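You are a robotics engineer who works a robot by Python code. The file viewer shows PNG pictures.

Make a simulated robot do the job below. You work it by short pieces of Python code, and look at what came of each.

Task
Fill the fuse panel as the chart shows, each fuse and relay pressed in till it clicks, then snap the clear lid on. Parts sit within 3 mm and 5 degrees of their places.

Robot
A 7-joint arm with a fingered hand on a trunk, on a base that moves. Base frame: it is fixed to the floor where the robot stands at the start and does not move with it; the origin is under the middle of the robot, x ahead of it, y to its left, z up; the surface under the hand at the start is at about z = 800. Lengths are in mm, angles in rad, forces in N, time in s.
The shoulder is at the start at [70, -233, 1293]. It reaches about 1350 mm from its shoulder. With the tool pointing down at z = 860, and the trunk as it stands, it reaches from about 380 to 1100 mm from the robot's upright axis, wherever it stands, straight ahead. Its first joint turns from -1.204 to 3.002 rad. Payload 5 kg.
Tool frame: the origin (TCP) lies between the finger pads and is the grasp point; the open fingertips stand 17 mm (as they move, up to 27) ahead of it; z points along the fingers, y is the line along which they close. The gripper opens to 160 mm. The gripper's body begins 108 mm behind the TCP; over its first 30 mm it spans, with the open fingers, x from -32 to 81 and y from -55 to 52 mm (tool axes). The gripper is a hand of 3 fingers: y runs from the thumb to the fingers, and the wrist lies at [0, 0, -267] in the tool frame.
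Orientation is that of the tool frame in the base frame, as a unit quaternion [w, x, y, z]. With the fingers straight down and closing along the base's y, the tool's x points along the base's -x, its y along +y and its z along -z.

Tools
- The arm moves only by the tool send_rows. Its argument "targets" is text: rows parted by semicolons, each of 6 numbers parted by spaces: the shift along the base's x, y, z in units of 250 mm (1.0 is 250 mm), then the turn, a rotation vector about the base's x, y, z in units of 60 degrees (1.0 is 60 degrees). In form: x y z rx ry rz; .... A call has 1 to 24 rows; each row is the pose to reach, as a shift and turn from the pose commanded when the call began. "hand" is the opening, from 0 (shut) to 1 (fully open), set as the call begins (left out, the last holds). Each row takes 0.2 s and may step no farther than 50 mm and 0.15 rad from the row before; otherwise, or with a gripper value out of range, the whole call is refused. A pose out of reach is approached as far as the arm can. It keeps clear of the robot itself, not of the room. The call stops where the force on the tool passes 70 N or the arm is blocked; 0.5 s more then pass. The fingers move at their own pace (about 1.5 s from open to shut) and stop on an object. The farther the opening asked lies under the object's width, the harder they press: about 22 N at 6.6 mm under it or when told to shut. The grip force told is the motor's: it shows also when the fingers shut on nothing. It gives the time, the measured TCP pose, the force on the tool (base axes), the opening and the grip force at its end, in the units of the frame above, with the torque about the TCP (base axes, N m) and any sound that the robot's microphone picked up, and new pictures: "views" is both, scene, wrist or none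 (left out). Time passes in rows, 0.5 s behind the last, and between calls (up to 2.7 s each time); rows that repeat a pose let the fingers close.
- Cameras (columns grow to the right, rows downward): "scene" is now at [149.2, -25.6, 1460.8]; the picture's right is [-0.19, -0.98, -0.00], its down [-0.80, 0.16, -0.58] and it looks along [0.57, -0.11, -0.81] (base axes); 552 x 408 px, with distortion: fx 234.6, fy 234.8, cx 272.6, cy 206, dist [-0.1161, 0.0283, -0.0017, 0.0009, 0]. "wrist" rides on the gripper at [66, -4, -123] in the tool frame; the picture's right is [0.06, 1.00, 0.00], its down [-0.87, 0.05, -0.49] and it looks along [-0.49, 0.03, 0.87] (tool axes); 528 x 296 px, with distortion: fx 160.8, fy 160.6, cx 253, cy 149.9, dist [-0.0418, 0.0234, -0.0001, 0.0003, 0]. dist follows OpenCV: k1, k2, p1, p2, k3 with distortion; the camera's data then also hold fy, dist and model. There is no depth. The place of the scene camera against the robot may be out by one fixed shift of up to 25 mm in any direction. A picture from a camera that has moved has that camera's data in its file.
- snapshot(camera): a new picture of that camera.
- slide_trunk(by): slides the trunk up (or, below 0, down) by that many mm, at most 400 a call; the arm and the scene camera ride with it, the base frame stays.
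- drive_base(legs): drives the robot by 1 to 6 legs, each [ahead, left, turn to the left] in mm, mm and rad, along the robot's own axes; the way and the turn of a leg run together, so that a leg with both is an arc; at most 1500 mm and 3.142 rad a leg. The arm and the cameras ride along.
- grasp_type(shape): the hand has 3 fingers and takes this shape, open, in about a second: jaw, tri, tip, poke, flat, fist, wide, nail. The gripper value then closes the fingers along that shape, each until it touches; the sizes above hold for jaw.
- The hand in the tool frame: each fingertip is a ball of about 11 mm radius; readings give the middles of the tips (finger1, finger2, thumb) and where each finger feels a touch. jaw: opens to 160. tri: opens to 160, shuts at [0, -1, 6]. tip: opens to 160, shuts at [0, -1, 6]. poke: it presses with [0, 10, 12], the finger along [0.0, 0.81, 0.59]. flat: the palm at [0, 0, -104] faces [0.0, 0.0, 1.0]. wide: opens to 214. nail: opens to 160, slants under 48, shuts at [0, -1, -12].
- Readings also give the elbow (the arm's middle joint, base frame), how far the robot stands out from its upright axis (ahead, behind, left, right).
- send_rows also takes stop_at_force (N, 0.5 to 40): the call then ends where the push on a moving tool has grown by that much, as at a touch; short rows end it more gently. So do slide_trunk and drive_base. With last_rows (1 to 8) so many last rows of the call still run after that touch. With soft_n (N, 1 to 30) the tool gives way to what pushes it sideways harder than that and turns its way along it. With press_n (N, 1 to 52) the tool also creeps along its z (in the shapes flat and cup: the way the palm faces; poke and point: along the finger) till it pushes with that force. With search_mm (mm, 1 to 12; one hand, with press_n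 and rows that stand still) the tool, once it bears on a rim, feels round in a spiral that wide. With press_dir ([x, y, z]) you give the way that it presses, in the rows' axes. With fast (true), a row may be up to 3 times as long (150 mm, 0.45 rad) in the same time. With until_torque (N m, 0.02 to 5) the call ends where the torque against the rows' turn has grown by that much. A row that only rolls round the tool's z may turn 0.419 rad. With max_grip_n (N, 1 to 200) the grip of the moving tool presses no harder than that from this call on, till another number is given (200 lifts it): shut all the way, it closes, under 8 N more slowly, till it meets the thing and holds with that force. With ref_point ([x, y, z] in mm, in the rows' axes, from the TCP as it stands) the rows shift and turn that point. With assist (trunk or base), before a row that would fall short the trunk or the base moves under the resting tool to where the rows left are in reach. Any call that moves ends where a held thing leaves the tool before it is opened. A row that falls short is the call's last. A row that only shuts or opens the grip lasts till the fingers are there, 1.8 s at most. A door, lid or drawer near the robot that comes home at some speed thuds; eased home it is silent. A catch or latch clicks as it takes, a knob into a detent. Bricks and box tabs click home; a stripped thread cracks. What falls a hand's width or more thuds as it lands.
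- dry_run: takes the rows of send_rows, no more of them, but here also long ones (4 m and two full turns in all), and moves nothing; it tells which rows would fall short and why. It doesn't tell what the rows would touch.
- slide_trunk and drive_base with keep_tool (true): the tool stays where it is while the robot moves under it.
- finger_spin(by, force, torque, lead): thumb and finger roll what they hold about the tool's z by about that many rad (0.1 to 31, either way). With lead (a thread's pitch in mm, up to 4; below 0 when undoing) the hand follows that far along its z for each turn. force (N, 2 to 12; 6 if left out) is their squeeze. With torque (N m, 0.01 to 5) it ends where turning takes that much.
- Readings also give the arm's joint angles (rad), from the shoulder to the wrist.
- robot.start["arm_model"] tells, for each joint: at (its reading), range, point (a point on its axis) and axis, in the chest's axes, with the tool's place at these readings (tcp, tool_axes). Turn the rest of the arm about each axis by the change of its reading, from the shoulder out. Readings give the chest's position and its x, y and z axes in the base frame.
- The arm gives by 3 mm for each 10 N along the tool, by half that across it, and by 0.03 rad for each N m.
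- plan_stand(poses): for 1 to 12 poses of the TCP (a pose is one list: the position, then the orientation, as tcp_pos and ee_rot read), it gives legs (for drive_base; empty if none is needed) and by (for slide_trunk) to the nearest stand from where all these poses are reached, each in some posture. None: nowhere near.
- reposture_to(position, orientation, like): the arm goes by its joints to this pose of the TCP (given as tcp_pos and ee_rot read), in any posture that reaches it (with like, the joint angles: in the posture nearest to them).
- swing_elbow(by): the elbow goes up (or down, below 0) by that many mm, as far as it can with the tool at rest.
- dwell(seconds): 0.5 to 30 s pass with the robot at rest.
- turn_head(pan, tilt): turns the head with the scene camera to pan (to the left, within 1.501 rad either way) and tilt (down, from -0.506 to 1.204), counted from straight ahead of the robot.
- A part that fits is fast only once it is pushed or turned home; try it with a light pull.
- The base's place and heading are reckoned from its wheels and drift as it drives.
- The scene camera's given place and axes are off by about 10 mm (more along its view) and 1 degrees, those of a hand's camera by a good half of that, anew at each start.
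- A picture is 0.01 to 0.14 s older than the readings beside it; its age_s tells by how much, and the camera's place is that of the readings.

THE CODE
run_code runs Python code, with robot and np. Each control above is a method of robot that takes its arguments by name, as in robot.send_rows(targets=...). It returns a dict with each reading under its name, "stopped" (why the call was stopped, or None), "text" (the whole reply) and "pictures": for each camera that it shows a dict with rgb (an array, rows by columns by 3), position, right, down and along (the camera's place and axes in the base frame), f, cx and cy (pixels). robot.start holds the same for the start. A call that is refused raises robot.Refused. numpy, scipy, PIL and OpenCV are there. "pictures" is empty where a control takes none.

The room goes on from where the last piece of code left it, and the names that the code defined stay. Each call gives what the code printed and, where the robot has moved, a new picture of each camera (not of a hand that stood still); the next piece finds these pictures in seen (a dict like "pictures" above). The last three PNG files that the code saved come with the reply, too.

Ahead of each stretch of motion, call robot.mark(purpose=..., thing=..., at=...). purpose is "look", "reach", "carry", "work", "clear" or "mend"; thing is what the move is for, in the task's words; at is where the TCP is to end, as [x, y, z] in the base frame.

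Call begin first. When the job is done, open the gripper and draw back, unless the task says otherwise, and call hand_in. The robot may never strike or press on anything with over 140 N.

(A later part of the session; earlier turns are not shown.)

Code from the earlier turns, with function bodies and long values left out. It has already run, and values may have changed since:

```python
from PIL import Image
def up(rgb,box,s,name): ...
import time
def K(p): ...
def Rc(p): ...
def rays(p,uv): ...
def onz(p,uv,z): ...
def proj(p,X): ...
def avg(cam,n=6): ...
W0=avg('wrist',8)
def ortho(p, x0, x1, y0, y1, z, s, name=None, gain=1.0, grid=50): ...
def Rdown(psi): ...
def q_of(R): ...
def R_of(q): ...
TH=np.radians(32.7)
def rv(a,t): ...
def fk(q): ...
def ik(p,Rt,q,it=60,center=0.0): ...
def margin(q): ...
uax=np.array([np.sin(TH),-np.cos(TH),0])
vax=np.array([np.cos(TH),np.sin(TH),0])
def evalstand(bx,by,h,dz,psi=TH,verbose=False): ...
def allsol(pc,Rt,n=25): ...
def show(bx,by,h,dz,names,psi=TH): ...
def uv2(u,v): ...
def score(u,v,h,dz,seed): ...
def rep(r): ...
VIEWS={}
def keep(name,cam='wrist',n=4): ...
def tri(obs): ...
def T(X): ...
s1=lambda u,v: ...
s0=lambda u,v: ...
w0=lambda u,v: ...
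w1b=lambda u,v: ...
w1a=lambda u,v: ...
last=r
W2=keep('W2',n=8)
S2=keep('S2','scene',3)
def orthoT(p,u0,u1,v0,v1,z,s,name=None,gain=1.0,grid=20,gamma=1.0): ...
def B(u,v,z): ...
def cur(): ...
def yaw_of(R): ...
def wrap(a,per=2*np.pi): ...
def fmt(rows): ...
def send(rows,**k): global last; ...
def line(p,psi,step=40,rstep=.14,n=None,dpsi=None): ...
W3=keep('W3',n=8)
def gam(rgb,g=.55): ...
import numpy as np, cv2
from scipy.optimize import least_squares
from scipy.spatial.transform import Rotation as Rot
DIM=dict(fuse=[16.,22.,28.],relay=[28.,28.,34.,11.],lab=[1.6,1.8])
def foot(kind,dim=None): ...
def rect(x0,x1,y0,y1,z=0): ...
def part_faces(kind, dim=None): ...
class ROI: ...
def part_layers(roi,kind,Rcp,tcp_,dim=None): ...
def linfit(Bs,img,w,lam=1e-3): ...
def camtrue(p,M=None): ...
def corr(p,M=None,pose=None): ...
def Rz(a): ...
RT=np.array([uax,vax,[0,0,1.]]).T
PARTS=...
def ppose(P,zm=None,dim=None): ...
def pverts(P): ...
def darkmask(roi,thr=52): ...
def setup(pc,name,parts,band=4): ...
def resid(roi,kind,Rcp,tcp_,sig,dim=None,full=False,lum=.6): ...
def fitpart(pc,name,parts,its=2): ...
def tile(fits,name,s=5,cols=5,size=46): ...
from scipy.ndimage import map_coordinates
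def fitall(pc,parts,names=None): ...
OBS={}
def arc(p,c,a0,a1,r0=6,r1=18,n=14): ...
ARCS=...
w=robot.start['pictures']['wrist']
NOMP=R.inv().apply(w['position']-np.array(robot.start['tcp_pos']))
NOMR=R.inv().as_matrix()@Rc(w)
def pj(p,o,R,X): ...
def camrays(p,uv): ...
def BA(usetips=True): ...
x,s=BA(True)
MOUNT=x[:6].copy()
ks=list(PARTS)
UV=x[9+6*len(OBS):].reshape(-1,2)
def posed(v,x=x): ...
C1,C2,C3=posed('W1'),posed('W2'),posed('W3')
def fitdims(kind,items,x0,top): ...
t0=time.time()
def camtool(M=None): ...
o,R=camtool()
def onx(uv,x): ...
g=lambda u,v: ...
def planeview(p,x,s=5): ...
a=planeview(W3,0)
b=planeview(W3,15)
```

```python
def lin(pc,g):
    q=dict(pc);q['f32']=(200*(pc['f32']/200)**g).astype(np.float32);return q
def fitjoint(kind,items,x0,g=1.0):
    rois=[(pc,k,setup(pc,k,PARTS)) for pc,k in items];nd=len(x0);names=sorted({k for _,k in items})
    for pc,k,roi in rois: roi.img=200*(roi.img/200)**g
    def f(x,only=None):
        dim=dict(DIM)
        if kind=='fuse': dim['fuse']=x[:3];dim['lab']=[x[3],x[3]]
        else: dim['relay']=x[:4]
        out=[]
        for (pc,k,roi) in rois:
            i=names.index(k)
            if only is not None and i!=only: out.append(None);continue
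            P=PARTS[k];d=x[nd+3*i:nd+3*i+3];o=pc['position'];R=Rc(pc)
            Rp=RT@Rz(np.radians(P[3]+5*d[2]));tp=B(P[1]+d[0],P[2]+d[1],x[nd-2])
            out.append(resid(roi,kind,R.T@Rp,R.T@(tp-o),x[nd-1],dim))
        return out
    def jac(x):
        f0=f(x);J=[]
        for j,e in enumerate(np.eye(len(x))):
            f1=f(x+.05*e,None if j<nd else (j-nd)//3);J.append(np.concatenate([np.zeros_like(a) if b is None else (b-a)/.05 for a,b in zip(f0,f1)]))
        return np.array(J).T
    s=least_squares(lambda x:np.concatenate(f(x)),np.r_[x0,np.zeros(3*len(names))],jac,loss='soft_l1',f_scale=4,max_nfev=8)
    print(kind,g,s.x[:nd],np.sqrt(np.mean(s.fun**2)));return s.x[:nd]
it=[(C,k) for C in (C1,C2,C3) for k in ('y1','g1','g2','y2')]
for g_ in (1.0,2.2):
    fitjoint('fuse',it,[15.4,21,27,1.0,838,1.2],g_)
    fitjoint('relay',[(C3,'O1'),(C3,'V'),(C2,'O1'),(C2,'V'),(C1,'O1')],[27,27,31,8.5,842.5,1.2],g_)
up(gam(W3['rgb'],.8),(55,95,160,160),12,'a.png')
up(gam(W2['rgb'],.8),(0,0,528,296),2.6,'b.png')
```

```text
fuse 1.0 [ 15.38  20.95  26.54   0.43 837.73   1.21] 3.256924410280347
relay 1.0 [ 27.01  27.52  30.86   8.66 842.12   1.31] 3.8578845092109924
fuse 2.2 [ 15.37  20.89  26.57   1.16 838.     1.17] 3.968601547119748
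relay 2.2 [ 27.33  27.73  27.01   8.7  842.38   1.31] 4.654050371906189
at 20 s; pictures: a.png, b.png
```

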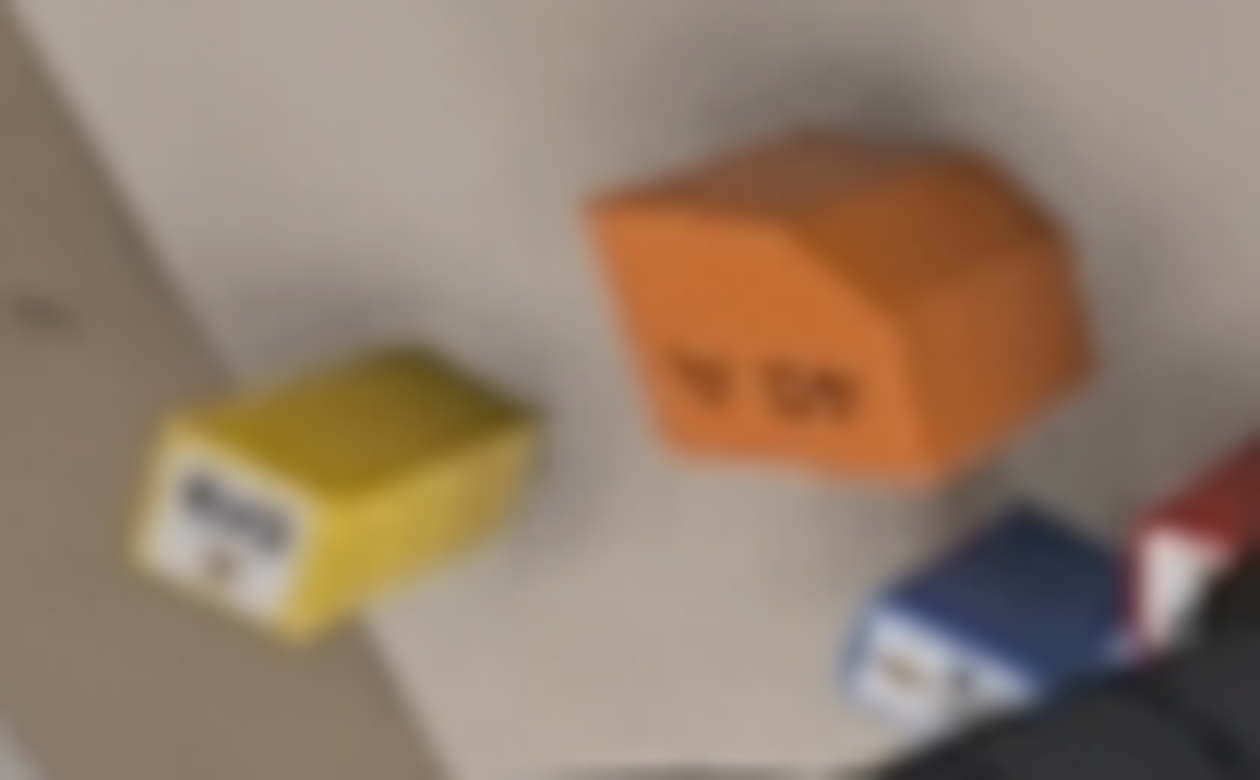

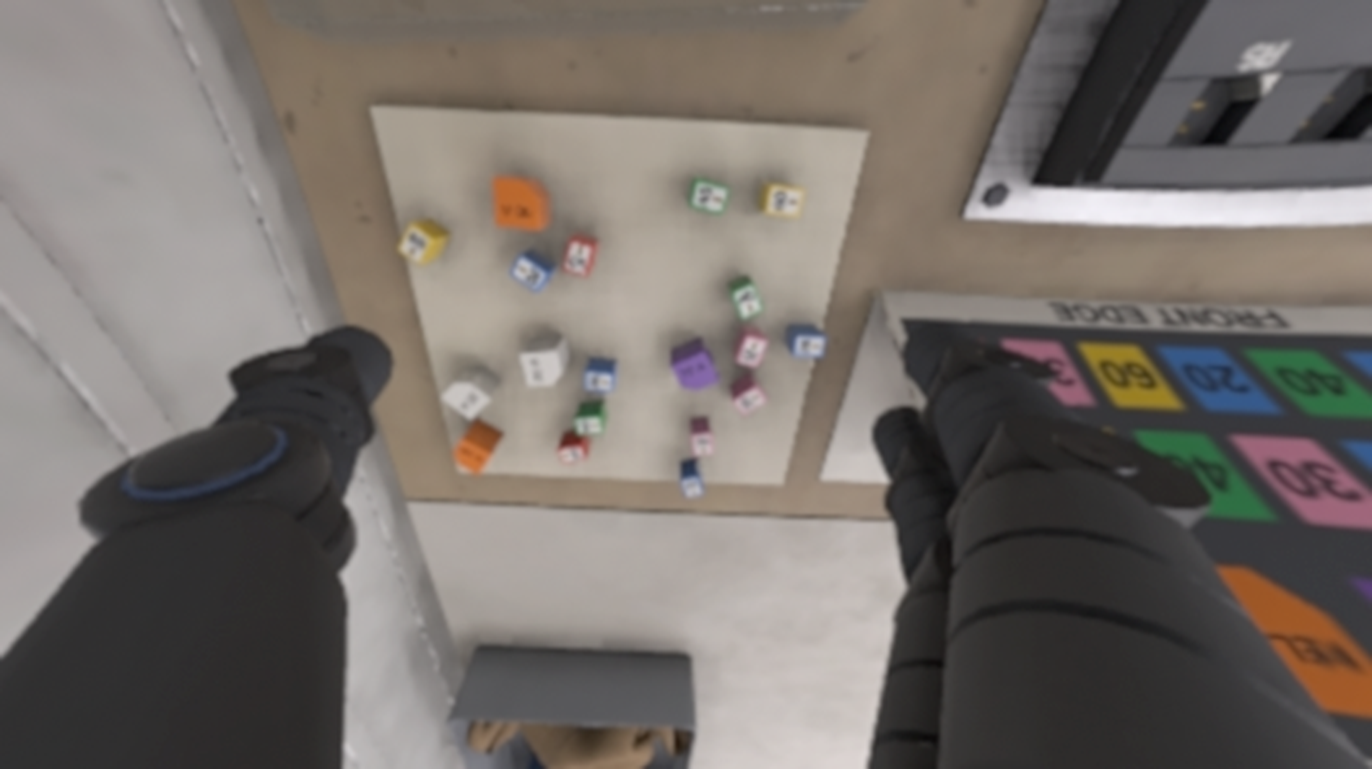

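```python
DIM['fuse']=[15.4,21.,27.5];DIM['relay']=[27.2,27.2,31.7,8.6];DIM['lab']=[1.0,1.0];SIG=1.2;ZM=810.4
ff=fitall(C2,PARTS)
for k,F in ff.items():
    P=F['P']
    if P[0]=='fuse':
        Rp,tp=ppose(P);a=[map_coordinates(C2['f32'].mean(2),proj(C2,tp+np.array([[dx,s*dy,0] for dx in(-3,0,3) for dy in (2,4)])@Rp.T).T[::-1],order=1).mean() for s in (1,-1)]
        if a[0]>a[1]: P[3]+=180
    else: a=[0,0]
    P[3]=np.degrees(wrap(np.radians(P[3])));PARTS[k]=P;print(k,np.array(P[1:]),np.array(a).round())
X,e=tri([(C1,w1b(1105,410)),(C2,g(880,291))]);print('chart bottom right',T(X),e)
print('stand rear foot',T(onz(C2,g(821,481),806)[0]),'wall line',T(onz(C2,g(408,502),806)[0]),T(onz(C2,g(290,190),806)[0]))
d=rays(C1,(175.5,265.5))[0];o1=C1['position']
for uu in (278,284,290): print('chart top',T(o1+d*(uu-o1@uax)/(d@uax)))
X,e=tri([(C1,(175.5,265.5)),(S2,(353,141))]);print(T(X),e)
```

```text
y1 [371.8  484.55 -92.23] [166. 121.]
g1 [ 418.64  485.38 -100.78] [161. 116.]
g2 [ 384.67  549.63 -149.83] [175. 124.]
p1 [375.27 586.86 -11.47] [138. 170.]
b1 [334.29 579.81 -89.2 ] [167. 128.]
p2 [370.02 628.74 -48.49] [137. 165.]
p3 [ 402.01  672.97 -166.2 ] [164. 140.]
b2 [ 406.18  720.68 -161.94] [166. 146.]
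V [ 415.55  606.33 -151.23] [0 0]
b3 [487.88 619.02 -94.29] [167. 124.]
g3 [496.55 659.9  -80.88] [168. 139.]
r2 [511.52 690.57 106.72] [142. 166.]
W1 [529.21 608.87 -79.66] [0 0]
W2 [592.21 637.89  44.81] [0 0]
O2 [597.48 697.   148.89] [0 0]
r1 [500.69 527.5  -13.38] [129. 159.]
b4 [534.38 539.63  57.94] [114. 163.]
O1 [537.35 496.14  -3.09] [0 0]
y2 [608.3  524.62 145.22] [153. 108.]
chart bottom right [278.68 543.23 808.07] [0.1, 0.1]
stand rear foot [275.79 733.31 806.  ] wall line [691.86 789.74 806.  ] [705.58 499.15 806.  ]
chart top [ 278.    700.68 1061.91]
chart top [ 284.    717.98 1054.31]
chart top [ 290.    735.28 1046.71]
[ 286.43  713.22 1059.18] [4.9, 4.9]
at 20 s; pictures: none, as the robot has not moved
```

```python
def uzline(p,uvs):
    d=rays(p,uvs);n=np.cross(d[0],d[1]);n/=np.linalg.norm(n);nt=RT.T@n;return nt,nt@(RT.T@np.array(p['position']))
W0c=corr(W0)
a=uzline(C2,[g(165,0),g(335,332)]);b=uzline(C3,[g(0,268),g(150,428)])
print('v-slopes',a[0][1],b[0][1])
for v in (450,550):
    print(v,np.linalg.solve([[a[0][0],a[0][2]],[b[0][0],b[0][2]]],[a[1]-a[0][1]*v,b[1]-b[0][1]*v]))
for k,C in dict(a=W0c,b=C2,c=C3).items():
    us=np.arange(300,800,.5);zs=np.arange(1150,780,-.5);Z,V=np.meshgrid(zs,us,indexing='ij')
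    X=720*uax+V.ravel()[:,None]*vax+np.c_[0*Z.ravel(),0*Z.ravel(),Z.ravel()]
    uv=proj(C,X).reshape(Z.shape+(2,)).astype(np.float32);ok=((X-C['position'])@C['along']>30).reshape(Z.shape)
    im=cv2.remap(C['rgb'],uv[...,0],uv[...,1],cv2.INTER_CUBIC)*ok[...,None]
    globals()['im_'+k]=cv2.resize(im.astype(np.uint8),None,fx=.5,fy=1)
Image.fromarray(np.hstack([im_a,im_b,im_c])).save('a.png')
```

```text
v-slopes 0.0958619271626522 0.06164020205090121
450 [744.47 786.9 ]
550 [729.93 788.88]
at 20 s; pictures: a.png
```

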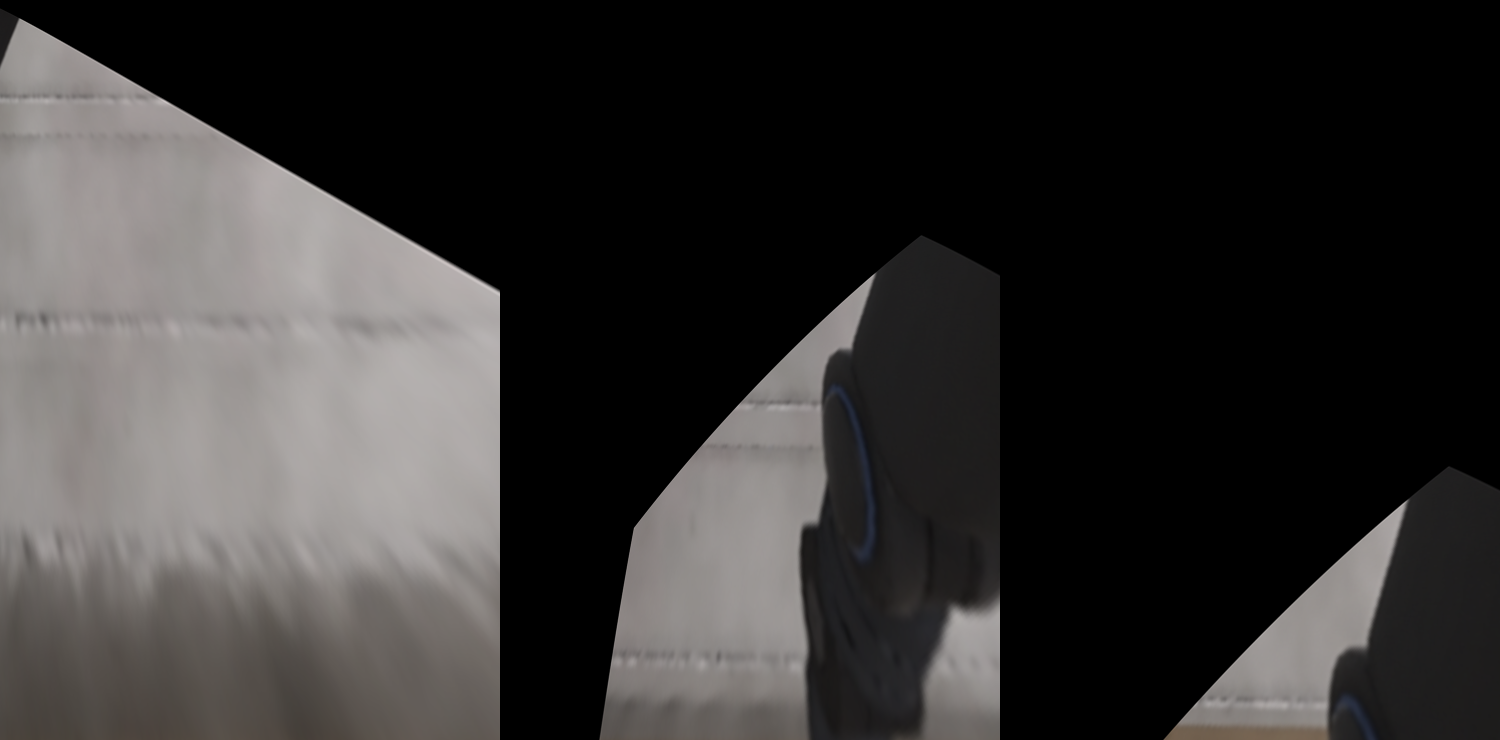

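```python
CHART=dict(F1='p',F2='b',F3='g',F4='b',F5='y',F6='p',F7='r',F8='g',F9='r',F10='b',F11='p',F12='g',F13='y',F14='b',R1='W',R2='O',R3='V',R4='O',R5='W')
SOCK={}
for i in range(7): SOCK['F%d'%(i+1)]=(40.*(i-3),-49.5);SOCK['F%d'%(i+8)]=(40.*(i-3),0.)
for i in range(5): SOCK['R%d'%(i+1)]=(56.*(i-2),55.5)
PANEL=[48.,373.5,852.,0.8]
HG=4.0   # ball centre below the part's top
def grip_geom(kind,k):
    # k: the fingers' side (tool +y) lies along the part's +y turned by k*90 deg. gives the TCP's place in the part frame and the half gap of the tips
    F,H=foot(kind);ey=np.array([-np.sin(k*np.pi/2),np.cos(k*np.pi/2)]);ex=np.array([ey[1],-ey[0]])
    y=F@ey;xx=F@ex;top=np.abs(y-y.max())<1e-6;xc=xx[top].mean();hw=np.ptp(xx[top])/2
    yf=y.max()+np.sqrt(121-(15-hw)**2);yt=y.min()-11
    return ex*xc+ey*((yf+yt)/2+.5),(yf-yt)/2
def hand_spheres(half):
    S=[]
    for x,s,y0 in ((15,1,-.5),(-15,1,-.5),(0,-1,-.5)):
        tip=np.array([x,s*half+y0,6.]);dip=tip+[0,s*16.,-18.5];pip=np.array([x,s*(half*.5+52),-50.]);base=np.array([x,s*38.,-112.])
        for a,b,r0,r1,n in ((tip,dip,11,11,7),(dip,pip,11.5,15,7),(pip,base,15,16,5)):
            for t in np.linspace(0,1,n): S.append([*(a+(b-a)*t),r0+(r1-r0)*t])
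    S+=[[0,22,-140,36],[0,-22,-140,36],[62,0,-122,22],[0,0,-200,45],[0,0,-267,52],[0,0,-330,60]]
    return np.array(S)
def prism_dist(X,kind,u,v,yaw,ztop):
    F,H=foot(kind);q=(X[:,:2]-[u,v])@Rz(np.radians(yaw))[:2,:2];d=np.full(len(X),1e9);inside=np.ones(len(X),bool)
    for i in range(len(F)):
        a,b=F[i],F[(i+1)%len(F)];e=b-a;t=np.clip((q-a)@e/(e@e),0,1);d=np.minimum(d,np.linalg.norm(q-a-t[:,None]*e,axis=1));inside&=(e[0]*(q[:,1]-a[1])-e[1]*(q[:,0]-a[0]))>0
    d[inside]=0;return np.hypot(d,np.maximum(X[:,2]-ztop,0))
def chart_dist(X):
    du=np.maximum(X[:,0]-280,0);n=np.array([-254,157.])/np.hypot(254,157);dn=np.maximum((X[:,1:]-[541,808])@n,0);dz=np.maximum(X[:,2]-1065,0)
    return np.hypot(du,np.maximum(dn,dz))
def hand_at(kind,u,v,yaw,ztop,k,extra):
    off,half=grip_geom(kind,k);S=hand_spheres(half+extra)
    c=np.r_[np.array([u,v])+Rz(np.radians(yaw))[:2,:2]@off,ztop-HG+6]
    a=np.radians(yaw)+k*np.pi/2;ey=np.array([-np.sin(a),np.cos(a),0]);ez=np.array([0,0,-1.]);ex=np.cross(ey,ez)
    return c+S[:,:3]@np.array([ex,ey,ez]),S[:,3],c,a-np.pi/2*0
ztop=lambda kind:ZM+foot(kind)[1]
def pick_clear(n,k,parts):
    P=parts[n];X,r,c,a=hand_at(P[0],*P[1:],ztop(P[0]),k,3.0)
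    d={m:float((prism_dist(X,Q[0],*Q[1:],ztop(Q[0]))-r).min()) for m,Q in parts.items() if m!=n}
    d['fixed']=float(min((chart_dist(X)-r).min()-8,(770-X[:,0]-r).min()-8));return d
skind=lambda s:'fuse' if s[0]=='F' else 'relay'
def ins_clear(s,k):
    kd=skind(s);X,r,c,a=hand_at(kd,*SOCK[s],0,840+foot(kd)[1],k,2.0)
    return {m:float((prism_dist(X,skind(m),*SOCK[m],0,840+foot(skind(m))[1])-r).min()) for m in SOCK if m!=s}
PC={(n,k):pick_clear(n,k,PARTS) for n in PARTS for k in range(4)};IC={(s,k):ins_clear(s,k) for s in SOCK for k in range(4)}
for n in PARTS: print(n,[(k,{m:round(d,1) for m,d in PC[n,k].items() if d<4}) for k in range(4)])
for s in ('F4','F11','R3'): print(s,[(k,{m:round(d,1) for m,d in IC[s,k].items() if d<6}) for k in range(4)])
# joint 7 with the fingers' side to the left
ch=np.array(last['chest position']);CA=np.array(last['chest axes']).T
def q7at(u,v,z=860):
    q,e,er,P=ik(CA.T@(B(u,v,z)-ch),CA.T@Rdown(TH).as_matrix(),last['joint angles'],50,1.0);return q,e,T(CA@P[3]+ch)
Q7={n:q7at(*PARTS[n][1:3],840)[0][6] for n in PARTS};Q7.update({s:q7at(SOCK[s][0]+48,SOCK[s][1]+373.5,875)[0][6] for s in SOCK})
print({k:round(float(v),2) for k,v in Q7.items()});print(q7at(597,697,840),q7at(-72,324,875),q7at(168,324,875))
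```

```text
y1 [(0, {'g1': -1.1}), (1, {}), (2, {'g1': -4.8}), (3, {})]
g1 [(0, {'y1': -4.3}), (1, {}), (2, {'y1': -4.0}), (3, {})]
g2 [(0, {'p1': -8.2}), (1, {'p1': 3.4, 'V': 0.5}), (2, {'p1': -8.0, 'b1': 2.6}), (3, {})]
p1 [(0, {'g2': -6.1, 'p2': -8.7, 'V': -8.9}), (1, {'b1': -8.1, 'p2': 2.9, 'V': -1.9}), (2, {'g2': -11.0, 'b1': 0.9, 'p2': -1.8}), (3, {'g2': -2.5, 'b1': -4.5, 'V': -10.0})]
b1 [(0, {'g2': 3.4, 'p1': -3.6, 'fixed': -19.2}), (1, {}), (2, {'p1': -8.1, 'fixed': -23.0}), (3, {})]
p2 [(0, {'p3': 3.8}), (1, {'p1': 2.0, 'V': -2.0}), (2, {'p1': -3.4, 'p3': 1.2}), (3, {'p1': -8.2, 'V': -7.6})]
p3 [(0, {'b2': -1.1}), (1, {}), (2, {'b2': -3.7}), (3, {'p2': 1.4})]
b2 [(0, {'p3': -4.3}), (1, {}), (2, {'p3': 0.4}), (3, {})]
V [(0, {}), (1, {'p1': -2.7}), (2, {'p2': -3.2}), (3, {'p1': -1.8})]
b3 [(0, {'W1': -9.9}), (1, {'g3': -2.4}), (2, {'W1': -10.1}), (3, {'g3': -5.6})]
g3 [(0, {'r2': -5.6}), (1, {'b3': -3.6, 'r2': -11.0}), (2, {'b3': 3.1}), (3, {'b3': -5.7, 'r2': -1.7, 'W1': 0.4})]
r2 [(0, {'g3': -8.9}), (1, {'g3': -11.0}), (2, {}), (3, {'g3': 1.0})]
W1 [(0, {'b3': -3.1, 'W2': 3.3}), (1, {}), (2, {'b3': -7.6}), (3, {})]
W2 [(0, {}), (1, {'W1': 4.0}), (2, {}), (3, {'O2': -3.4})]
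O2 [(0, {'W2': -6.3}), (1, {}), (2, {}), (3, {})]
r1 [(0, {'b4': -6.6}), (1, {'b4': 1.0, 'O1': -0.5}), (2, {'O1': 2.8}), (3, {'b4': -11.0, 'O1': -10.0})]
b4 [(0, {'r1': -9.2}), (1, {'r1': -10.4, 'O1': -11.0}), (2, {'O1': -8.6}), (3, {'r1': 2.8, 'O1': -3.8})]
O1 [(0, {'b4': -2.2}), (1, {'r1': -6.2}), (2, {'b4': -5.7}), (3, {})]
y2 [(0, {}), (1, {}), (2, {}), (3, {})]
F4 [(0, {'F11': 2.4}), (1, {'F3': -2.7, 'F5': -4.6}), (2, {'F11': -1.8}), (3, {'F3': -4.6, 'F5': -2.7})]
F11 [(0, {'F4': -1.8, 'R3': -0.3}), (1, {'F10': -2.7, 'F12': -4.6}), (2, {'F4': 2.4, 'R3': -2.2}), (3, {'F10': -4.6, 'F12': -2.7})]
R3 [(0, {'F11': 3.1}), (1, {'R2': -0.3, 'R4': -1.6}), (2, {'F11': 4.6}), (3, {'R2': -1.6, 'R4': -1.4})]
{'y1': 0.52, 'g1': 0.43, 'g2': 0.48, 'p1': 0.48, 'b1': 0.56, 'p2': 0.47, 'p3': 0.38, 'b2': 0.33, 'V': 0.39, 'b3': 0.25, 'g3': 0.21, 'r2': 0.16, 'W1': 0.18, 'W2': 0.04, 'O2': -0.02, 'r1': 0.26, 'b4': 0.2, 'O1': 0.2, 'y2': 0.06, 'F1': 1.77, 'F8': 1.67, 'F2': 1.68, 'F9': 1.59, 'F3': 1.58, 'F10': 1.5, 'F4': 1.47, 'F11': 1.4, 'F5': 1.36, 'F12': 1.3, 'F6': 1.23, 'F13': 1.19, 'F7': 1.11, 'F14': 1.08, 'R1': 1.55, 'R2': 1.44, 'R3': 1.32, 'R4': 1.19, 'R5': 1.06}
(array([ 1.31,  0.98, -1.82,  0.88, -1.12,  0.17, -0.02]), np.float64(4.2537719614005497e-13), array([ 504.63,  317.87, 1377.15])) (array([ 1.47,  0.47, -2.16,  2.31, -1.13, -0.49,  1.77]), np.float64(2.604892696897332e-13), array([ 285.09,  493.5 , 1402.62])) (array([ 1.27,  1.15, -1.91,  2.33, -1.18, -0.51,  1.11]), np.float64(8.038873388460929e-14), array([ 559.84,  232.67, 1384.63]))
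at 20 s; pictures: none, as the robot has not moved
```

```python
def plan(parts,done_socks,psi0,upright=True,beam=1500,first=None,PCx=None,ICx=None,want=3.5):
    PCx=PCx or PC;ICx=ICx or IC
    names=list(parts);socks=[s for s in SOCK if s not in done_socks]
    pcl={key:[(m,d) for m,d in v.items() if d<want] for key,v in PCx.items()};icl={key:[(m,d) for m,d in v.items() if d<want] for key,v in ICx.items()}
    pen=lambda d:(want-d)**2*.35+(30 if d<1 else 0)
    states=[(0.,0.,frozenset(names),frozenset(done_socks),psi0,[])]
    def lb(rem,done):
        # sockets that no grip can reach any more
        c=0
        for s in socks:
            if s in done: continue
            c+=min(sum(pen(d) for m,d in icl[s,k] if m in done) for k in range(4) if abs(Q7[s]-(k-1)*np.pi/2)<2.85)
        return c
    cache={}
    for step in range(len(names)):
        new={}
        for _,cost,rem,done,psi,seq in states:
            for n in rem:
                if first and step==0 and n not in first: continue
                for k in range(4):
                    cl=[d for m,d in pcl[n,k] if m in rem or m=='fixed'];pc=sum(pen(d) for d in cl)
                    if pc>45: continue
                    base=wrap(np.radians(parts[n][3])+(k-1)*np.pi/2-Q7[n])+Q7[n]
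                    if abs(Q7[n]-base)>2.85: continue
                    for s in socks:
                        if s in done or CHART[s]!=n[0]: continue
                        for ki in ((k,) if (upright is True or s[0]=='R') else (k,(k+2)%4)):
                            pi_=(ki-1)*np.pi/2
                            if abs(Q7[s]-pi_)>2.85: continue
                            il=[d for m,d in icl[s,ki] if m in done];ic=sum(pen(d) for d in il)
                            if ic>45: continue
                            c=cost+pc+ic+.5*(max(abs(base-psi),1.2)+max(abs(pi_-base),1.2))
                            key=(rem-{n},done|{s},ki)
                            if key not in new or new[key][1]>c:
                                if key[1] not in cache: cache[key[1]]=lb(None,key[1])
                                new[key]=(c+cache[key[1]],c,key[0],key[1],pi_,seq+[(n,k,s,ki,round(np.degrees(base)),round(min(cl+[9]),1),round(min(il+[9]),1))])
        states=sorted(new.values(),key=lambda t:t[0])[:beam]
        if not states: print('dead end at',step);return None
    return states[0]
for upr in (True,False):
    t0=time.time();b=plan(PARTS,[],0.,upr,beam=2500,first=['y1','g1'])
    if b:
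        print('upright',upr,'cost',b[1],time.time()-t0)
        for q in b[5]: print('  ',q)
```

```text
upright True cost 111.88797427271363 55.78462600708008
   ('y1', 1, 'F5', 1, -92, 9, 9)
   ('b1', 1, 'F10', 1, -89, 9, 9)
   ('g3', 2, 'F8', 2, 9, 3.1, 9)
   ('r1', 2, 'F9', 2, 77, 2.8, 9)
   ('r2', 1, 'F7', 1, 107, 9, 9)
   ('O1', 1, 'R2', 1, -3, 9, 9)
   ('g1', 3, 'F12', 3, 79, 9, 9)
   ('W1', 3, 'R5', 3, 100, 9, 9)
   ('W2', 2, 'R1', 2, 135, 9, 9)
   ('b2', 3, 'F14', 3, 18, 9, 9)
   ('p3', 0, 'F6', 0, 104, 9, 9)
   ('y2', 2, 'F13', 2, -125, 9, 2.4)
   ('g2', 3, 'F3', 3, 30, 9, 9)
   ('b4', 2, 'F4', 2, 148, 9, 9)
   ('p1', 1, 'F1', 1, -11, -1.9, 9)
   ('b3', 2, 'F2', 2, -4, 9, -1.8)
   ('p2', 2, 'F11', 2, 42, 9, 2.4)
   ('O2', 0, 'R4', 0, 59, 9, 9)
   ('V', 2, 'R3', 2, -61, 9, 9)
upright False cost 66.35849826929135 59.68393802642822
   ('g1', 3, 'F12', 1, 79, 9, 9)
   ('y2', 3, 'F5', 1, -35, 9, 9)
   ('b2', 3, 'F2', 1, 18, 9, 9)
   ('g3', 2, 'F3', 2, 9, 3.1, 9)
   ('p3', 0, 'F1', 2, 104, 9, 9)
   ('r1', 2, 'F7', 2, 77, 2.8, 9)
   ('b3', 3, 'F14', 1, 86, 9, 9)
   ('O1', 1, 'R2', 1, -3, 9, 9)
   ('W1', 2, 'R1', 2, 10, 9, 9)
   ('b1', 3, 'F10', 3, 91, 9, 9)
   ('b4', 2, 'F4', 2, 148, 9, 9)
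   ('g2', 3, 'F8', 1, 30, 9, 9)
   ('r2', 0, 'F9', 2, 17, 9, 2.4)
   ('p1', 2, 'F11', 2, 79, -1.8, 2.4)
   ('p2', 2, 'F6', 2, 42, 9, 9)
   ('W2', 1, 'R5', 1, 45, 9, 9)
   ('y1', 2, 'F13', 2, -2, 9, 2.4)
   ('O2', 0, 'R4', 0, 59, 9, 9)
   ('V', 2, 'R3', 2, -61, 9, 9)
at 20 s; pictures: none, as the robot has not moved
```

```python
import random,math
def anneal(parts,done_socks,psi0,PCx,ICx,flipcost=100,iters=60000,first=None,want=3.5,seed=0,init=None,T0=8.):
    rnd=random.Random(seed);names=list(parts)
    pen=lambda d:(want-d)**2*.35+(15 if d<1 else 0)
    pcl={key:[(m,pen(d),d) for m,d in v.items() if d<want and (m in parts or m=='fixed')] for key,v in PCx.items() if key[0] in parts};icl={key:[(m,pen(d),d) for m,d in v.items() if d<want] for key,v in ICx.items()}
    BASE={(n,k):float(wrap(np.radians(parts[n][3])+(k-1)*np.pi/2-Q7[n])+Q7[n]) for n in names for k in range(4)}
    def ev(order,asg,out=False):
        rem=set(names)|{'fixed'};done=set(done_socks);tot=0;psi=psi0;seq=[]
        for n in order:
            s=asg[n];rem.discard(n);best=None
            for k in range(4):
                base=BASE[n,k];pc=sum(p for m,p,d in pcl[n,k] if m in rem)+(50 if abs(Q7[n]-base)>2.85 else 0)
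                for ki in ((k,) if s[0]=='R' else (k,(k+2)%4)):
                    pi_=(ki-1)*math.pi/2
                    if abs(Q7[s]-pi_)>2.85: continue
                    c=pc+sum(p for m,p,d in icl[s,ki] if m in done)+.5*(max(abs(base-psi),1.2)+max(abs(pi_-base),1.2))+(flipcost if ki!=k else 0)
                    if best is None or c<best[0]: best=(c,k,ki,pi_,base)
            if out: seq.append((n,best[1],s,best[2],round(math.degrees(best[4])),round(min([d for m,p,d in pcl[n,best[1]] if m in rem]+[9]),1),round(min([d for m,p,d in icl[s,best[2]] if m in done]+[9]),1)))
            tot+=best[0];psi=best[3];done.add(s)
        if first and order[0] not in first: tot+=20
        return (tot,seq) if out else tot
    if init: order=[q[0] for q in init];asg={q[0]:q[2] for q in init}
    else:
        order=names[:];rnd.shuffle(order);free=[s for s in SOCK if s not in done_socks];rnd.shuffle(free);asg={}
        for n in names: asg[n]=next(s for s in free if CHART[s]==n[0]);free.remove(asg[n])
    c=ev(order,asg);best=(c,order[:],dict(asg))
    for i in range(iters):
        Tm=T0*(.05/T0)**(i/iters);o2=order[:];a2=asg
        if rnd.random()<.35:
            n=rnd.choice(names);same=[m for m in names if m[0]==n[0] and m!=n]
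            if not same: continue
            m=rnd.choice(same);a2=dict(asg);a2[n],a2[m]=a2[m],a2[n]
            if rnd.random()<.5: i1,i2=o2.index(n),o2.index(m);o2[i1],o2[i2]=m,n
        else: o2.insert(rnd.randrange(len(o2)),o2.pop(rnd.randrange(len(o2))))
        c2=ev(o2,a2)
        if c2<c or rnd.random()<math.exp((c-c2)/Tm):
            order,asg,c=o2,a2,c2
            if c<best[0]: best=(c,order[:],dict(asg))
    return ev(best[1],best[2],True)
Q7={k:float(v) for k,v in Q7.items()}
res=[]
for sd in range(4):
    t0=time.time();res.append(anneal(PARTS,[],0.,PC,IC,first=['y1','g1'],seed=sd,iters=40000));print(res[-1][0],time.time()-t0)
PLAN=min(res)[1]
for q in PLAN: print(q)
```

```text
56.89443990621021 23.010589361190796
58.22846823058937 22.710806846618652
58.25132046101723 22.478389739990234
57.65631693917102 22.070096015930176
('g1', 3, 'F12', 3, 79, 9, 9)
('O2', 1, 'R4', 1, 149, 9, 9)
('b1', 1, 'F2', 1, -89, 9, 9)
('g3', 2, 'F3', 2, 9, 3.1, 9)
('b2', 3, 'F10', 3, 18, 9, 9)
('y2', 1, 'F5', 1, 145, 9, 9)
('p3', 2, 'F1', 2, -76, 9, 9)
('g2', 3, 'F8', 3, 30, 9, 9)
('p1', 2, 'F6', 2, 79, -1.8, 9)
('r1', 2, 'F9', 2, 77, 2.8, 2.4)
('b4', 0, 'F14', 0, -32, 9, 9)
('W1', 1, 'R1', 1, -80, 9, 9)
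('b3', 2, 'F4', 2, -4, 9, 9)
('O1', 2, 'R2', 2, 87, 9, 9)
('y1', 2, 'F13', 2, -2, 9, 2.4)
('p2', 2, 'F11', 2, 42, 9, 2.4)
('r2', 0, 'F7', 0, 17, 9, 2.4)
('V', 2, 'R3', 2, -61, 9, 9)
('W2', 2, 'R5', 2, 135, 9, 9)
at 20 s; pictures: none, as the robot has not moved
```

```python
import inspect
src=r'''
def anneal(parts,done_socks,psi0,PCx,ICx,flipcost=100,iters=60000,first=None,want=3.5,seed=0,init=None,T0=8.,qlim=2.9,hard=30):
    rnd=random.Random(seed);names=list(parts)
    pen=lambda d:(want-d)**2*.35+(hard if d<1 else 0)
    pcl={key:[(m,pen(d),d) for m,d in v.items() if d<want and (m in parts or m=='fixed')] for key,v in PCx.items() if key[0] in parts};icl={key:[(m,pen(d),d) for m,d in v.items() if d<want] for key,v in ICx.items()}
    BASE={(n,k):float(wrap(np.radians(parts[n][3])+(k-1)*np.pi/2-Q7[n])+Q7[n]) for n in names for k in range(4)}
    def ev(order,asg,out=False):
        rem=set(names)|{'fixed'};done=set(done_socks);tot=0;psi=psi0;seq=[]
        for n in order:
            s=asg[n];rem.discard(n);best=None
            for k in range(4):
                base=BASE[n,k];pc=(50 if abs(Q7[n]-base)>2.85 else 0)
                for m,p,d in pcl[n,k]:
                    if m in rem: pc+=p
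                for ki in ((k,) if (s[0]=='R' or flipcost>=100) else (k,(k+2)%4)):
                    pi_=(ki-1)*math.pi/2;a=abs(Q7[s]-pi_)
                    if a>qlim: continue
                    c=pc+.5*(max(abs(base-psi),1.2)+max(abs(pi_-base),1.2))+(flipcost if ki!=k else 0)+(2 if a>2.8 else 0)
                    for m,p,d in icl[s,ki]:
                        if m in done: c+=p
                    if best is None or c<best[0]: best=(c,k,ki,pi_,base)
            if out: seq.append((n,best[1],s,best[2],round(math.degrees(best[4])),round(min([d for m,p,d in pcl[n,best[1]] if m in rem]+[9]),1),round(min([d for m,p,d in icl[s,best[2]] if m in done]+[9]),1)))
            tot+=best[0];psi=best[3];done.add(s)
        if first and order[0] not in first: tot+=40
        return (tot,seq) if out else tot
    if init: order=[q[0] for q in init];asg={q[0]:q[2] for q in init}
    else:
        order=names[:];rnd.shuffle(order);free=[s for s in SOCK if s not in done_socks];rnd.shuffle(free);asg={}
        for n in names: asg[n]=next(s for s in free if CHART[s]==n[0]);free.remove(asg[n])
    c=ev(order,asg);best=(c,order[:],dict(asg))
    for i in range(iters):
        Tm=T0*(.1/T0)**(i/iters);o2=order[:];a2=asg
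        if rnd.random()<.35:
            n=rnd.choice(names);same=[m for m in names if m[0]==n[0] and m!=n]
            if not same: continue
            m=rnd.choice(same);a2=dict(asg);a2[n],a2[m]=a2[m],a2[n]
            if rnd.random()<.5: i1,i2=o2.index(n),o2.index(m);o2[i1],o2[i2]=m,n
        else: o2.insert(rnd.randrange(len(o2)),o2.pop(rnd.randrange(len(o2))))
        c2=ev(o2,a2)
        if c2<c or rnd.random()<math.exp((c-c2)/Tm):
            order,asg,c=o2,a2,c2
            if c<best[0]: best=(c,order[:],dict(asg))
    return ev(best[1],best[2],True)
'''
exec(src)
res=[]
for sd in range(6):
    t0=time.time();res.append(anneal(PARTS,[],0.,PC,IC,first=['y1'],seed=sd,iters=60000,T0=15));print(res[-1][0],res[-1][1][0],time.time()-t0)
PLAN=min(res)[1]
for q in PLAN: print(q)
```

```text
34.571718540721 ('y1', 3, 'F13', 3, 88, 9, 9) 16.001714944839478
34.628418941976676 ('y1', 3, 'F13', 3, 88, 9, 9) 16.382371187210083
34.62841894197667 ('y1', 3, 'F13', 3, 88, 9, 9) 16.29638123512268
34.8128658058586 ('y1', 3, 'F13', 3, 88, 9, 9) 16.228155374526978
38.13549479890222 ('y1', 3, 'F5', 3, 88, 9, 9) 16.496821403503418
34.571718540721 ('y1', 3, 'F13', 3, 88, 9, 9) 16.660884618759155
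('y1', 3, 'F13', 3, 88, 9, 9)
('r1', 2, 'F9', 2, 77, 2.8, 9)
('b2', 3, 'F2', 3, 18, 9, 9)
('V', 0, 'R3', 0, 119, 9, 9)
('b1', 1, 'F4', 1, -89, 9, 9)
('p1', 1, 'F6', 1, -11, 2.9, 9)
('b4', 0, 'F14', 0, -32, 9, 9)
('p3', 2, 'F1', 2, -76, 9, 9)
('g3', 2, 'F8', 2, 9, 3.1, 2.4)
('r2', 0, 'F7', 0, 17, 9, 2.4)
('y2', 2, 'F5', 2, -125, 9, 9)
('W2', 1, 'R5', 1, 45, 9, 9)
('p2', 1, 'F11', 1, -48, 9, 9)
('g1', 2, 'F12', 2, -11, 9, 2.4)
('O2', 0, 'R4', 0, 59, 9, 9)
('W1', 1, 'R1', 1, -80, 9, 9)
('g2', 2, 'F3', 2, -60, 9, 9)
('b3', 2, 'F10', 2, -4, 9, 2.4)
('O1', 2, 'R2', 2, 87, 9, 9)
at 20 s; pictures: none, as the robot has not moved
```

```python
def grasp_pose(P,k,top=None):
    off,half=grip_geom(P[0],k);c=np.array(P[1:3])+Rz(np.radians(P[3]))[:2,:2]@off
    return B(*c,(ztop(P[0]) if top is None else top)-HG+6),TH+np.radians(P[3])+(k-1)*np.pi/2,half
def state():
    p,R=cur();print('t',last['t'],'stop',last['stopped'],'uvz',T(p),'psi',round(np.degrees(wrap(yaw_of(R)-TH)),2),'tilt',(RT.T@R.as_matrix()[:,2])[:2]*57.3,'F',RT.T@np.array(last['force']),'w',last['gripper_width'],'gf',last['finger_force'],'\n  tips',last['fingertips'],'q',last['joint angles'],'elbow',T(last['elbow']).round())
    known=('stopped','text','t','tcp_pos','ee_rot','force','ft_torque','gripper_width','finger_force','shape','fingertips','joint angles','elbow','trunk travel left (down, up)','robot x, y, heading','stands out','chest position','chest axes','head pan, tilt','pictures',"joints allow a turn about the tool's z of")
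    ex={k:v for k,v in last.items() if k not in known}
    if ex: print('  ',ex)
gp,psi,half=grasp_pose(PARTS['y1'],3);print(T(gp),np.degrees(wrap(psi-TH)),half)
robot.mark(purpose='reach',thing='yellow 60 fuse',at=gp.tolist())
r=send(line(gp+[0,0,26],psi),hand=(2*half-22+7)/160);state()
W4=keep('W4',n=5)
up(gam(W4['rgb'],.7),(130,60,380,260),5,'a.png')
```

```text
[371.8  484.53 839.9 ] 87.76805371651531 18.218714974971185
t 22.7 stop None uvz [372.24 485.79 866.8 ] psi 87.81 tilt [-0.35 -0.31] F [ 0.97  0.21 -0.3 ] w 21.6 gf 0.1 
  tips [[15.5, 20.1, 6.2], [-15.3, 21.1, 6.3], [0.3, -21.7, 4.6]] q [1.585, 1.257, -2.147, 1.888, -1.031, -0.162, -0.932] elbow [ 584.  191. 1452.]
at 23 s; pictures: scene, wrist, a.png
```

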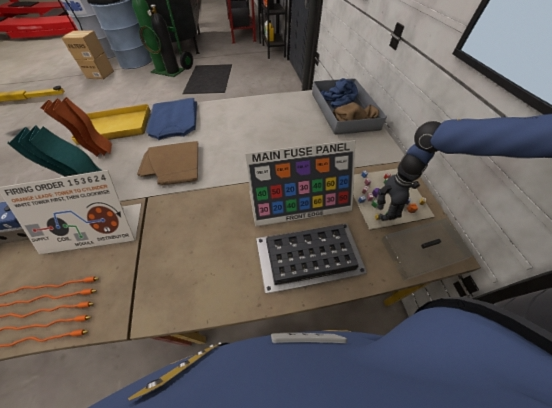

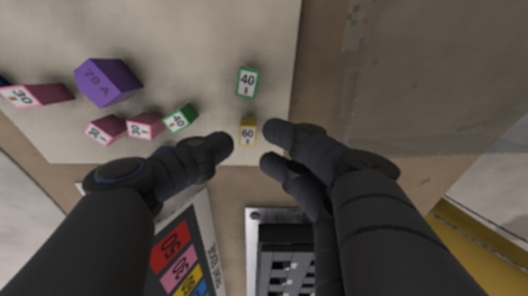

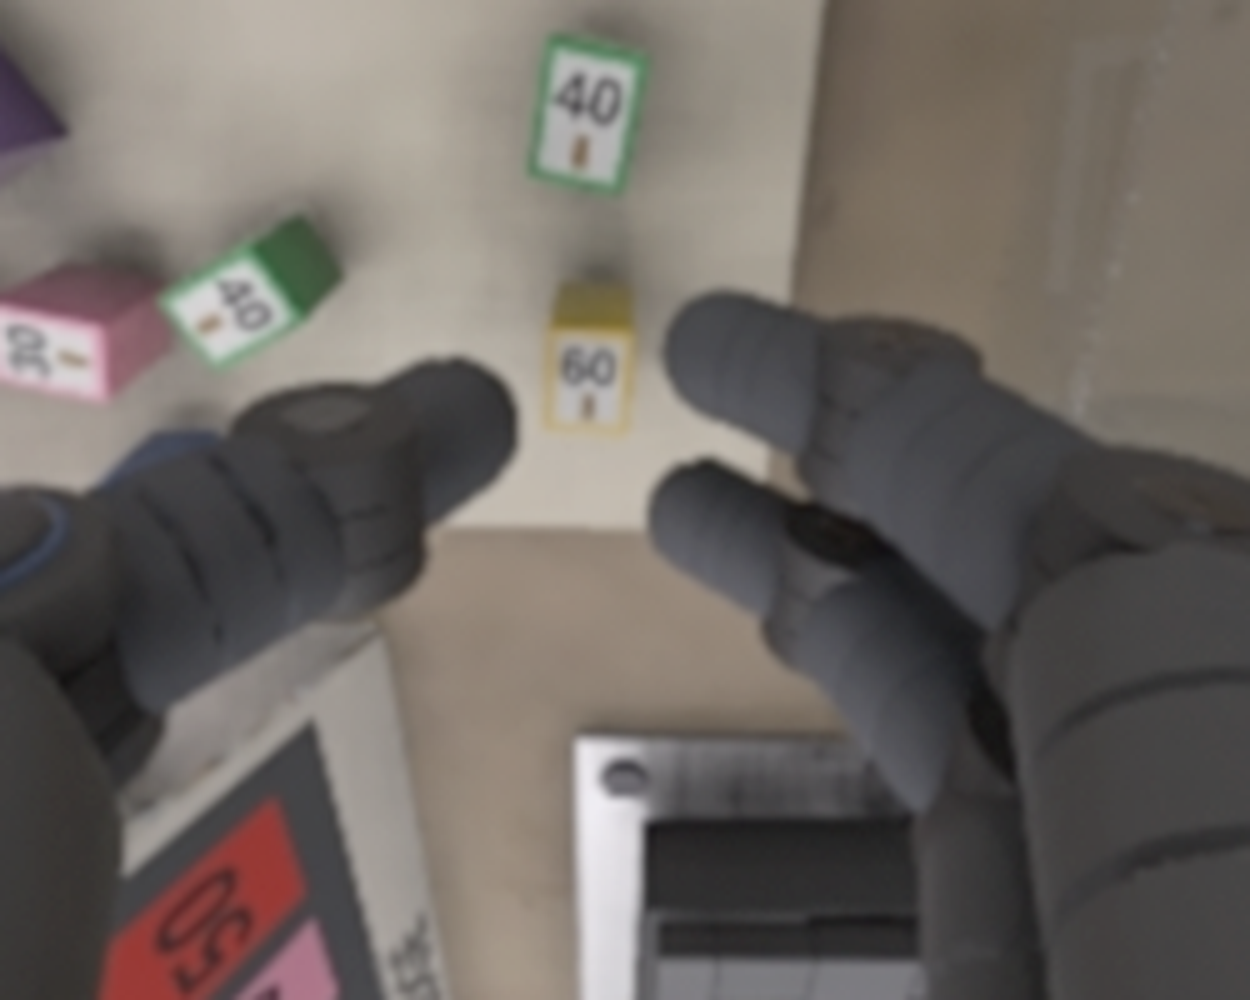

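```python
C4=corr(W4)
f4=fitall(C4,PARTS,['y1','g1','g2','p1','p2','V']);tile(f4,'a.png',5,3)
for k,F in f4.items(): print(k,np.array(F['P'][1:])-PARTS[k][1:],round(F['rms'],1),F['n'])
OBS['W4']={k:F['px'] for k,F in f4.items()}
for vn,C in (('W1',C1),('W2',C2),('W3',C3)):
    OBS[vn]={k:F['px'] for k,F in fitall(C,PARTS,list(OBS[vn])).items()}
a4=lambda u,v:(130+u/5-.5,60+v/5-.5)
ARCS+=[('W4',2,arc(W4,a4(452,420),-95,40)),('W4',0,arc(W4,a4(730,352),115,275)),('W4',1,arc(W4,a4(708,517),125,255))]
x,s=BA(False);x,s=BA(True);print(s.fun[-109:]*2.5)
o,R=camtool(x[:6])
a=planeview(W4,0);b=planeview(W4,15);a[:,650:]=b[:,650:]
for z in range(-80,30,20): cv2.putText(a,str(z),(640,(z+90)*5),0,.5,(0,255,255),1)
for y in range(-120,130,20): cv2.putText(a,str(y),((y+130)*5-10,595),0,.5,(0,255,255),1)
Image.fromarray(a).save('b.png')
for nm,uv,xs in [('thumb DIP',a4(325,412),(8,11,14)),('f1 DIP',a4(897,340),(23,26,29)),('f2 DIP',a4(830,533),(-7,-4))]:
    print(nm,[onx(uv,x_).round(0).tolist() for x_ in xs])
```

```text
y1 [-0.03  0.73  0.45] 4.1 887
g1 [-0.42  0.74  0.92] 5.0 996
g2 [-0.54  0.62 -0.95] 4.5 913
p1 [-0.23  0.44 -0.19] 3.8 977
p2 [-0.59 -0.26  0.72] 3.8 1282
V [-1.07 -0.    1.82] 4.6 2868
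mount [5.34 2.36 5.76] [ 1.24 -6.55 -4.3 ] sd [0.93 5.15 9.03] [3.29 3.57 4.52] ztop [846.21 850.86] [10.4  10.41] r 10.0 cost 5.309797019285894 127
cam in tool [  61.75    0.79 -119.76]
[[-0.12  0.06  0.29  0.61 -0.1   0.08]
 [ 0.12  0.04 -0.93 -0.25  0.42  0.62]
 [ 0.04 -0.06  0.09 -0.55 -0.28 -0.07]
 [-0.04 -0.04  0.25  0.16 -0.05 -0.6 ]]
mount [ 4.94 -2.28 13.46] [ 1.57 -5.49 -8.24] sd [0.59 0.64 1.26] [3.17 3.42 4.06] ztop [837.28 841.98] [1.54 1.7 ] r 10.428271604632368 cost 8.87617777088743 236
cam in tool [  61.99    0.41 -110.76]
[[ 0.12  0.39  0.4   1.14 -0.51  0.13]
 [ 0.26  0.09 -0.89  0.04  0.34  0.52]
 [-0.17 -0.18  0.02 -0.61  0.22 -0.37]
 [-0.21 -0.28  0.22 -0.08  0.15 -0.62]]
[ 0.89  1.01  0.83  0.71  0.55  0.37  0.4   0.34  0.22 -0.07 -0.26 -0.2  -0.1   0.07 -0.33 -0.21 -0.04  0.09  0.19  0.04  0.22  0.2   0.25  0.17  0.02  0.01
 -0.06 -0.37  0.19  0.22  0.03 -0.11 -0.27 -0.49 -0.51 -0.57 -0.55 -0.99 -0.77  1.33  0.99  0.85  0.75  0.75  0.74  0.58  0.66  0.78  0.71  0.59  0.46  0.65
  0.84 -0.17 -0.08 -0.23 -0.22 -0.26 -0.45 -0.45 -0.42 -0.63 -0.58 -0.46 -0.64 -0.58 -0.61  0.69  0.71  0.34  0.05 -0.22 -0.32 -0.41 -0.66 -0.77 -1.08 -1.09
 -0.72 -0.44 -0.34  0.35  0.03  0.06 -0.19 -0.2  -0.19 -0.44 -0.36 -0.48 -0.55 -0.74 -0.88 -0.94 -1.15  0.61  0.54  0.9   0.84  0.76  0.67  0.6   0.58  0.46
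  0.2   0.03 -0.01 -0.3  -0.6 ]
thumb DIP [[8.0, -39.0, -8.0], [11.0, -36.0, -14.0], [14.0, -34.0, -20.0]]
f1 DIP [[23.0, 42.0, -4.0], [26.0, 39.0, -12.0], [29.0, 36.0, -21.0]]
f2 DIP [[-7.0, 37.0, -9.0], [-4.0, 36.0, -14.0]]
at 23 s; pictures: a.png, b.png
```

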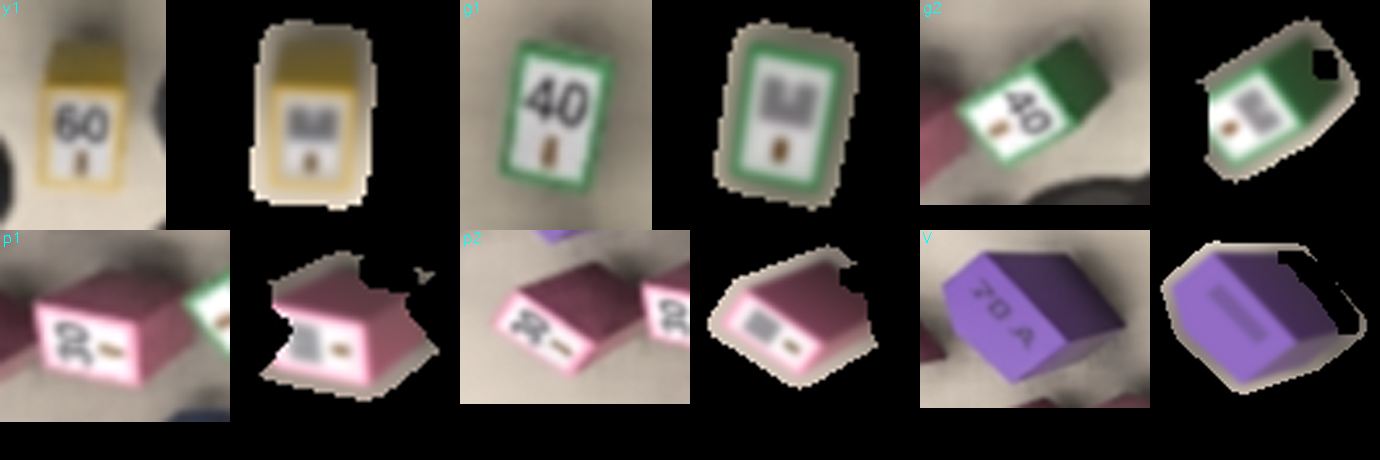

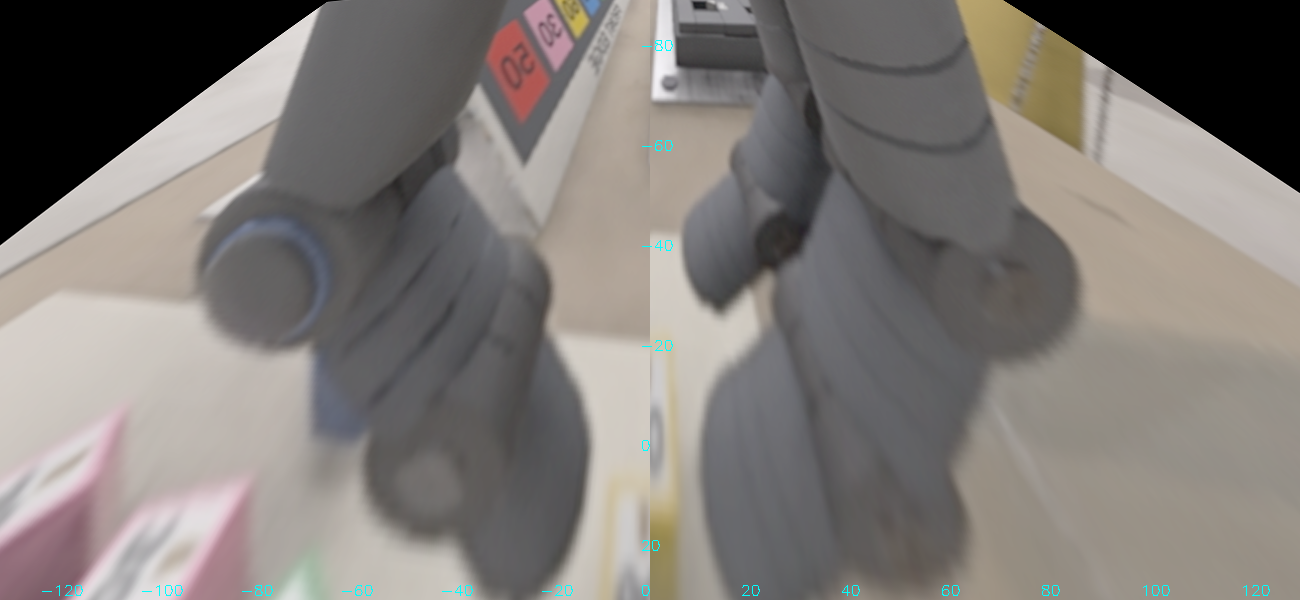

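```python
MOUNT=x[:6].copy();ZM=x[6]-27.5;DIM['relay'][2]=32.
UV=x[9+6*len(OBS):].reshape(-1,2)
for k,q in zip(list(PARTS),UV): PARTS[k]=[PARTS[k][0],*q,PARTS[k][3]]
def toolpose(pc):
    # tool pose that goes with this picture's (corrected) camera pose
    o,R=camtool();Rt=Rc(pc)@R.T;return np.array(pc['position'])-Rt@o,Rt
def relmove(p0,R0,p1,R1,n,ease=True):
    w=Rot.from_matrix(R1@R0.T).as_rotvec();rows=[]
    for k in range(1,n+1):
        t=k/n;s=(1-(1-t)**1.6) if ease else t;rows.append(((p1-p0)*s,w*s))
    return rows
def descend_rows(view,name,k,n=4):
    pc=corr(view);F=fitpart(pc,name,PARTS);P=F['P']
    gp,psi,half=grasp_pose(P,k);p0,R0=toolpose(pc)
    print(name,'seen at',np.array(P[1:]),'rms',round(F['rms'],1),'move',RT.T@(gp-p0),'turn',np.degrees(Rot.from_matrix(Rdown(psi).as_matrix()@R0.T).as_rotvec()))
    rows=relmove(p0,R0,gp,Rdown(psi).as_matrix(),n)
    # sideways and turning first
    out=[]
    for i,(d,w) in enumerate(rows):
        s=min(1,(i+1)/2);out.append((np.r_[rows[-1][0][:2]*s,d[2]],rows[-1][1]*s))
    return out,F
rows,F=descend_rows(W4,'y1',3)
r=send(rows);state()
W5=keep('W5',n=4)
rows,F=descend_rows(W5,'y1',3);tile({'y1':F},'b.png',8,1)
up(gam(W5['rgb'],.7),(190,95,320,205),8,'a.png')
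```

```text
y1 seen at [371.55 484.89 -91.75] rms 4.1 move [ -1.38   1.59 -25.94] turn [-0.23 -0.28  0.45]
t 23.7 stop None uvz [371.9  488.03 840.1 ] psi 88.22 tilt [ 0.11 -0.2 ] F [-0.31  0.08  0.7 ] w 21.6 gf 0.0 
  tips [[15.5, 20.1, 6.2], [-15.3, 21.1, 6.3], [0.3, -21.7, 4.6]] q [1.538, 1.23, -2.15, 1.857, -0.986, -0.18, -0.949] elbow [ 579.  205. 1443.]
y1 seen at [372.57 486.86 -92.45] rms 5.1 move [-0.35 -0.51  0.99] turn [ 0.16 -0.04 -0.79]
at 24 s; pictures: scene, wrist, b.png, a.png
```

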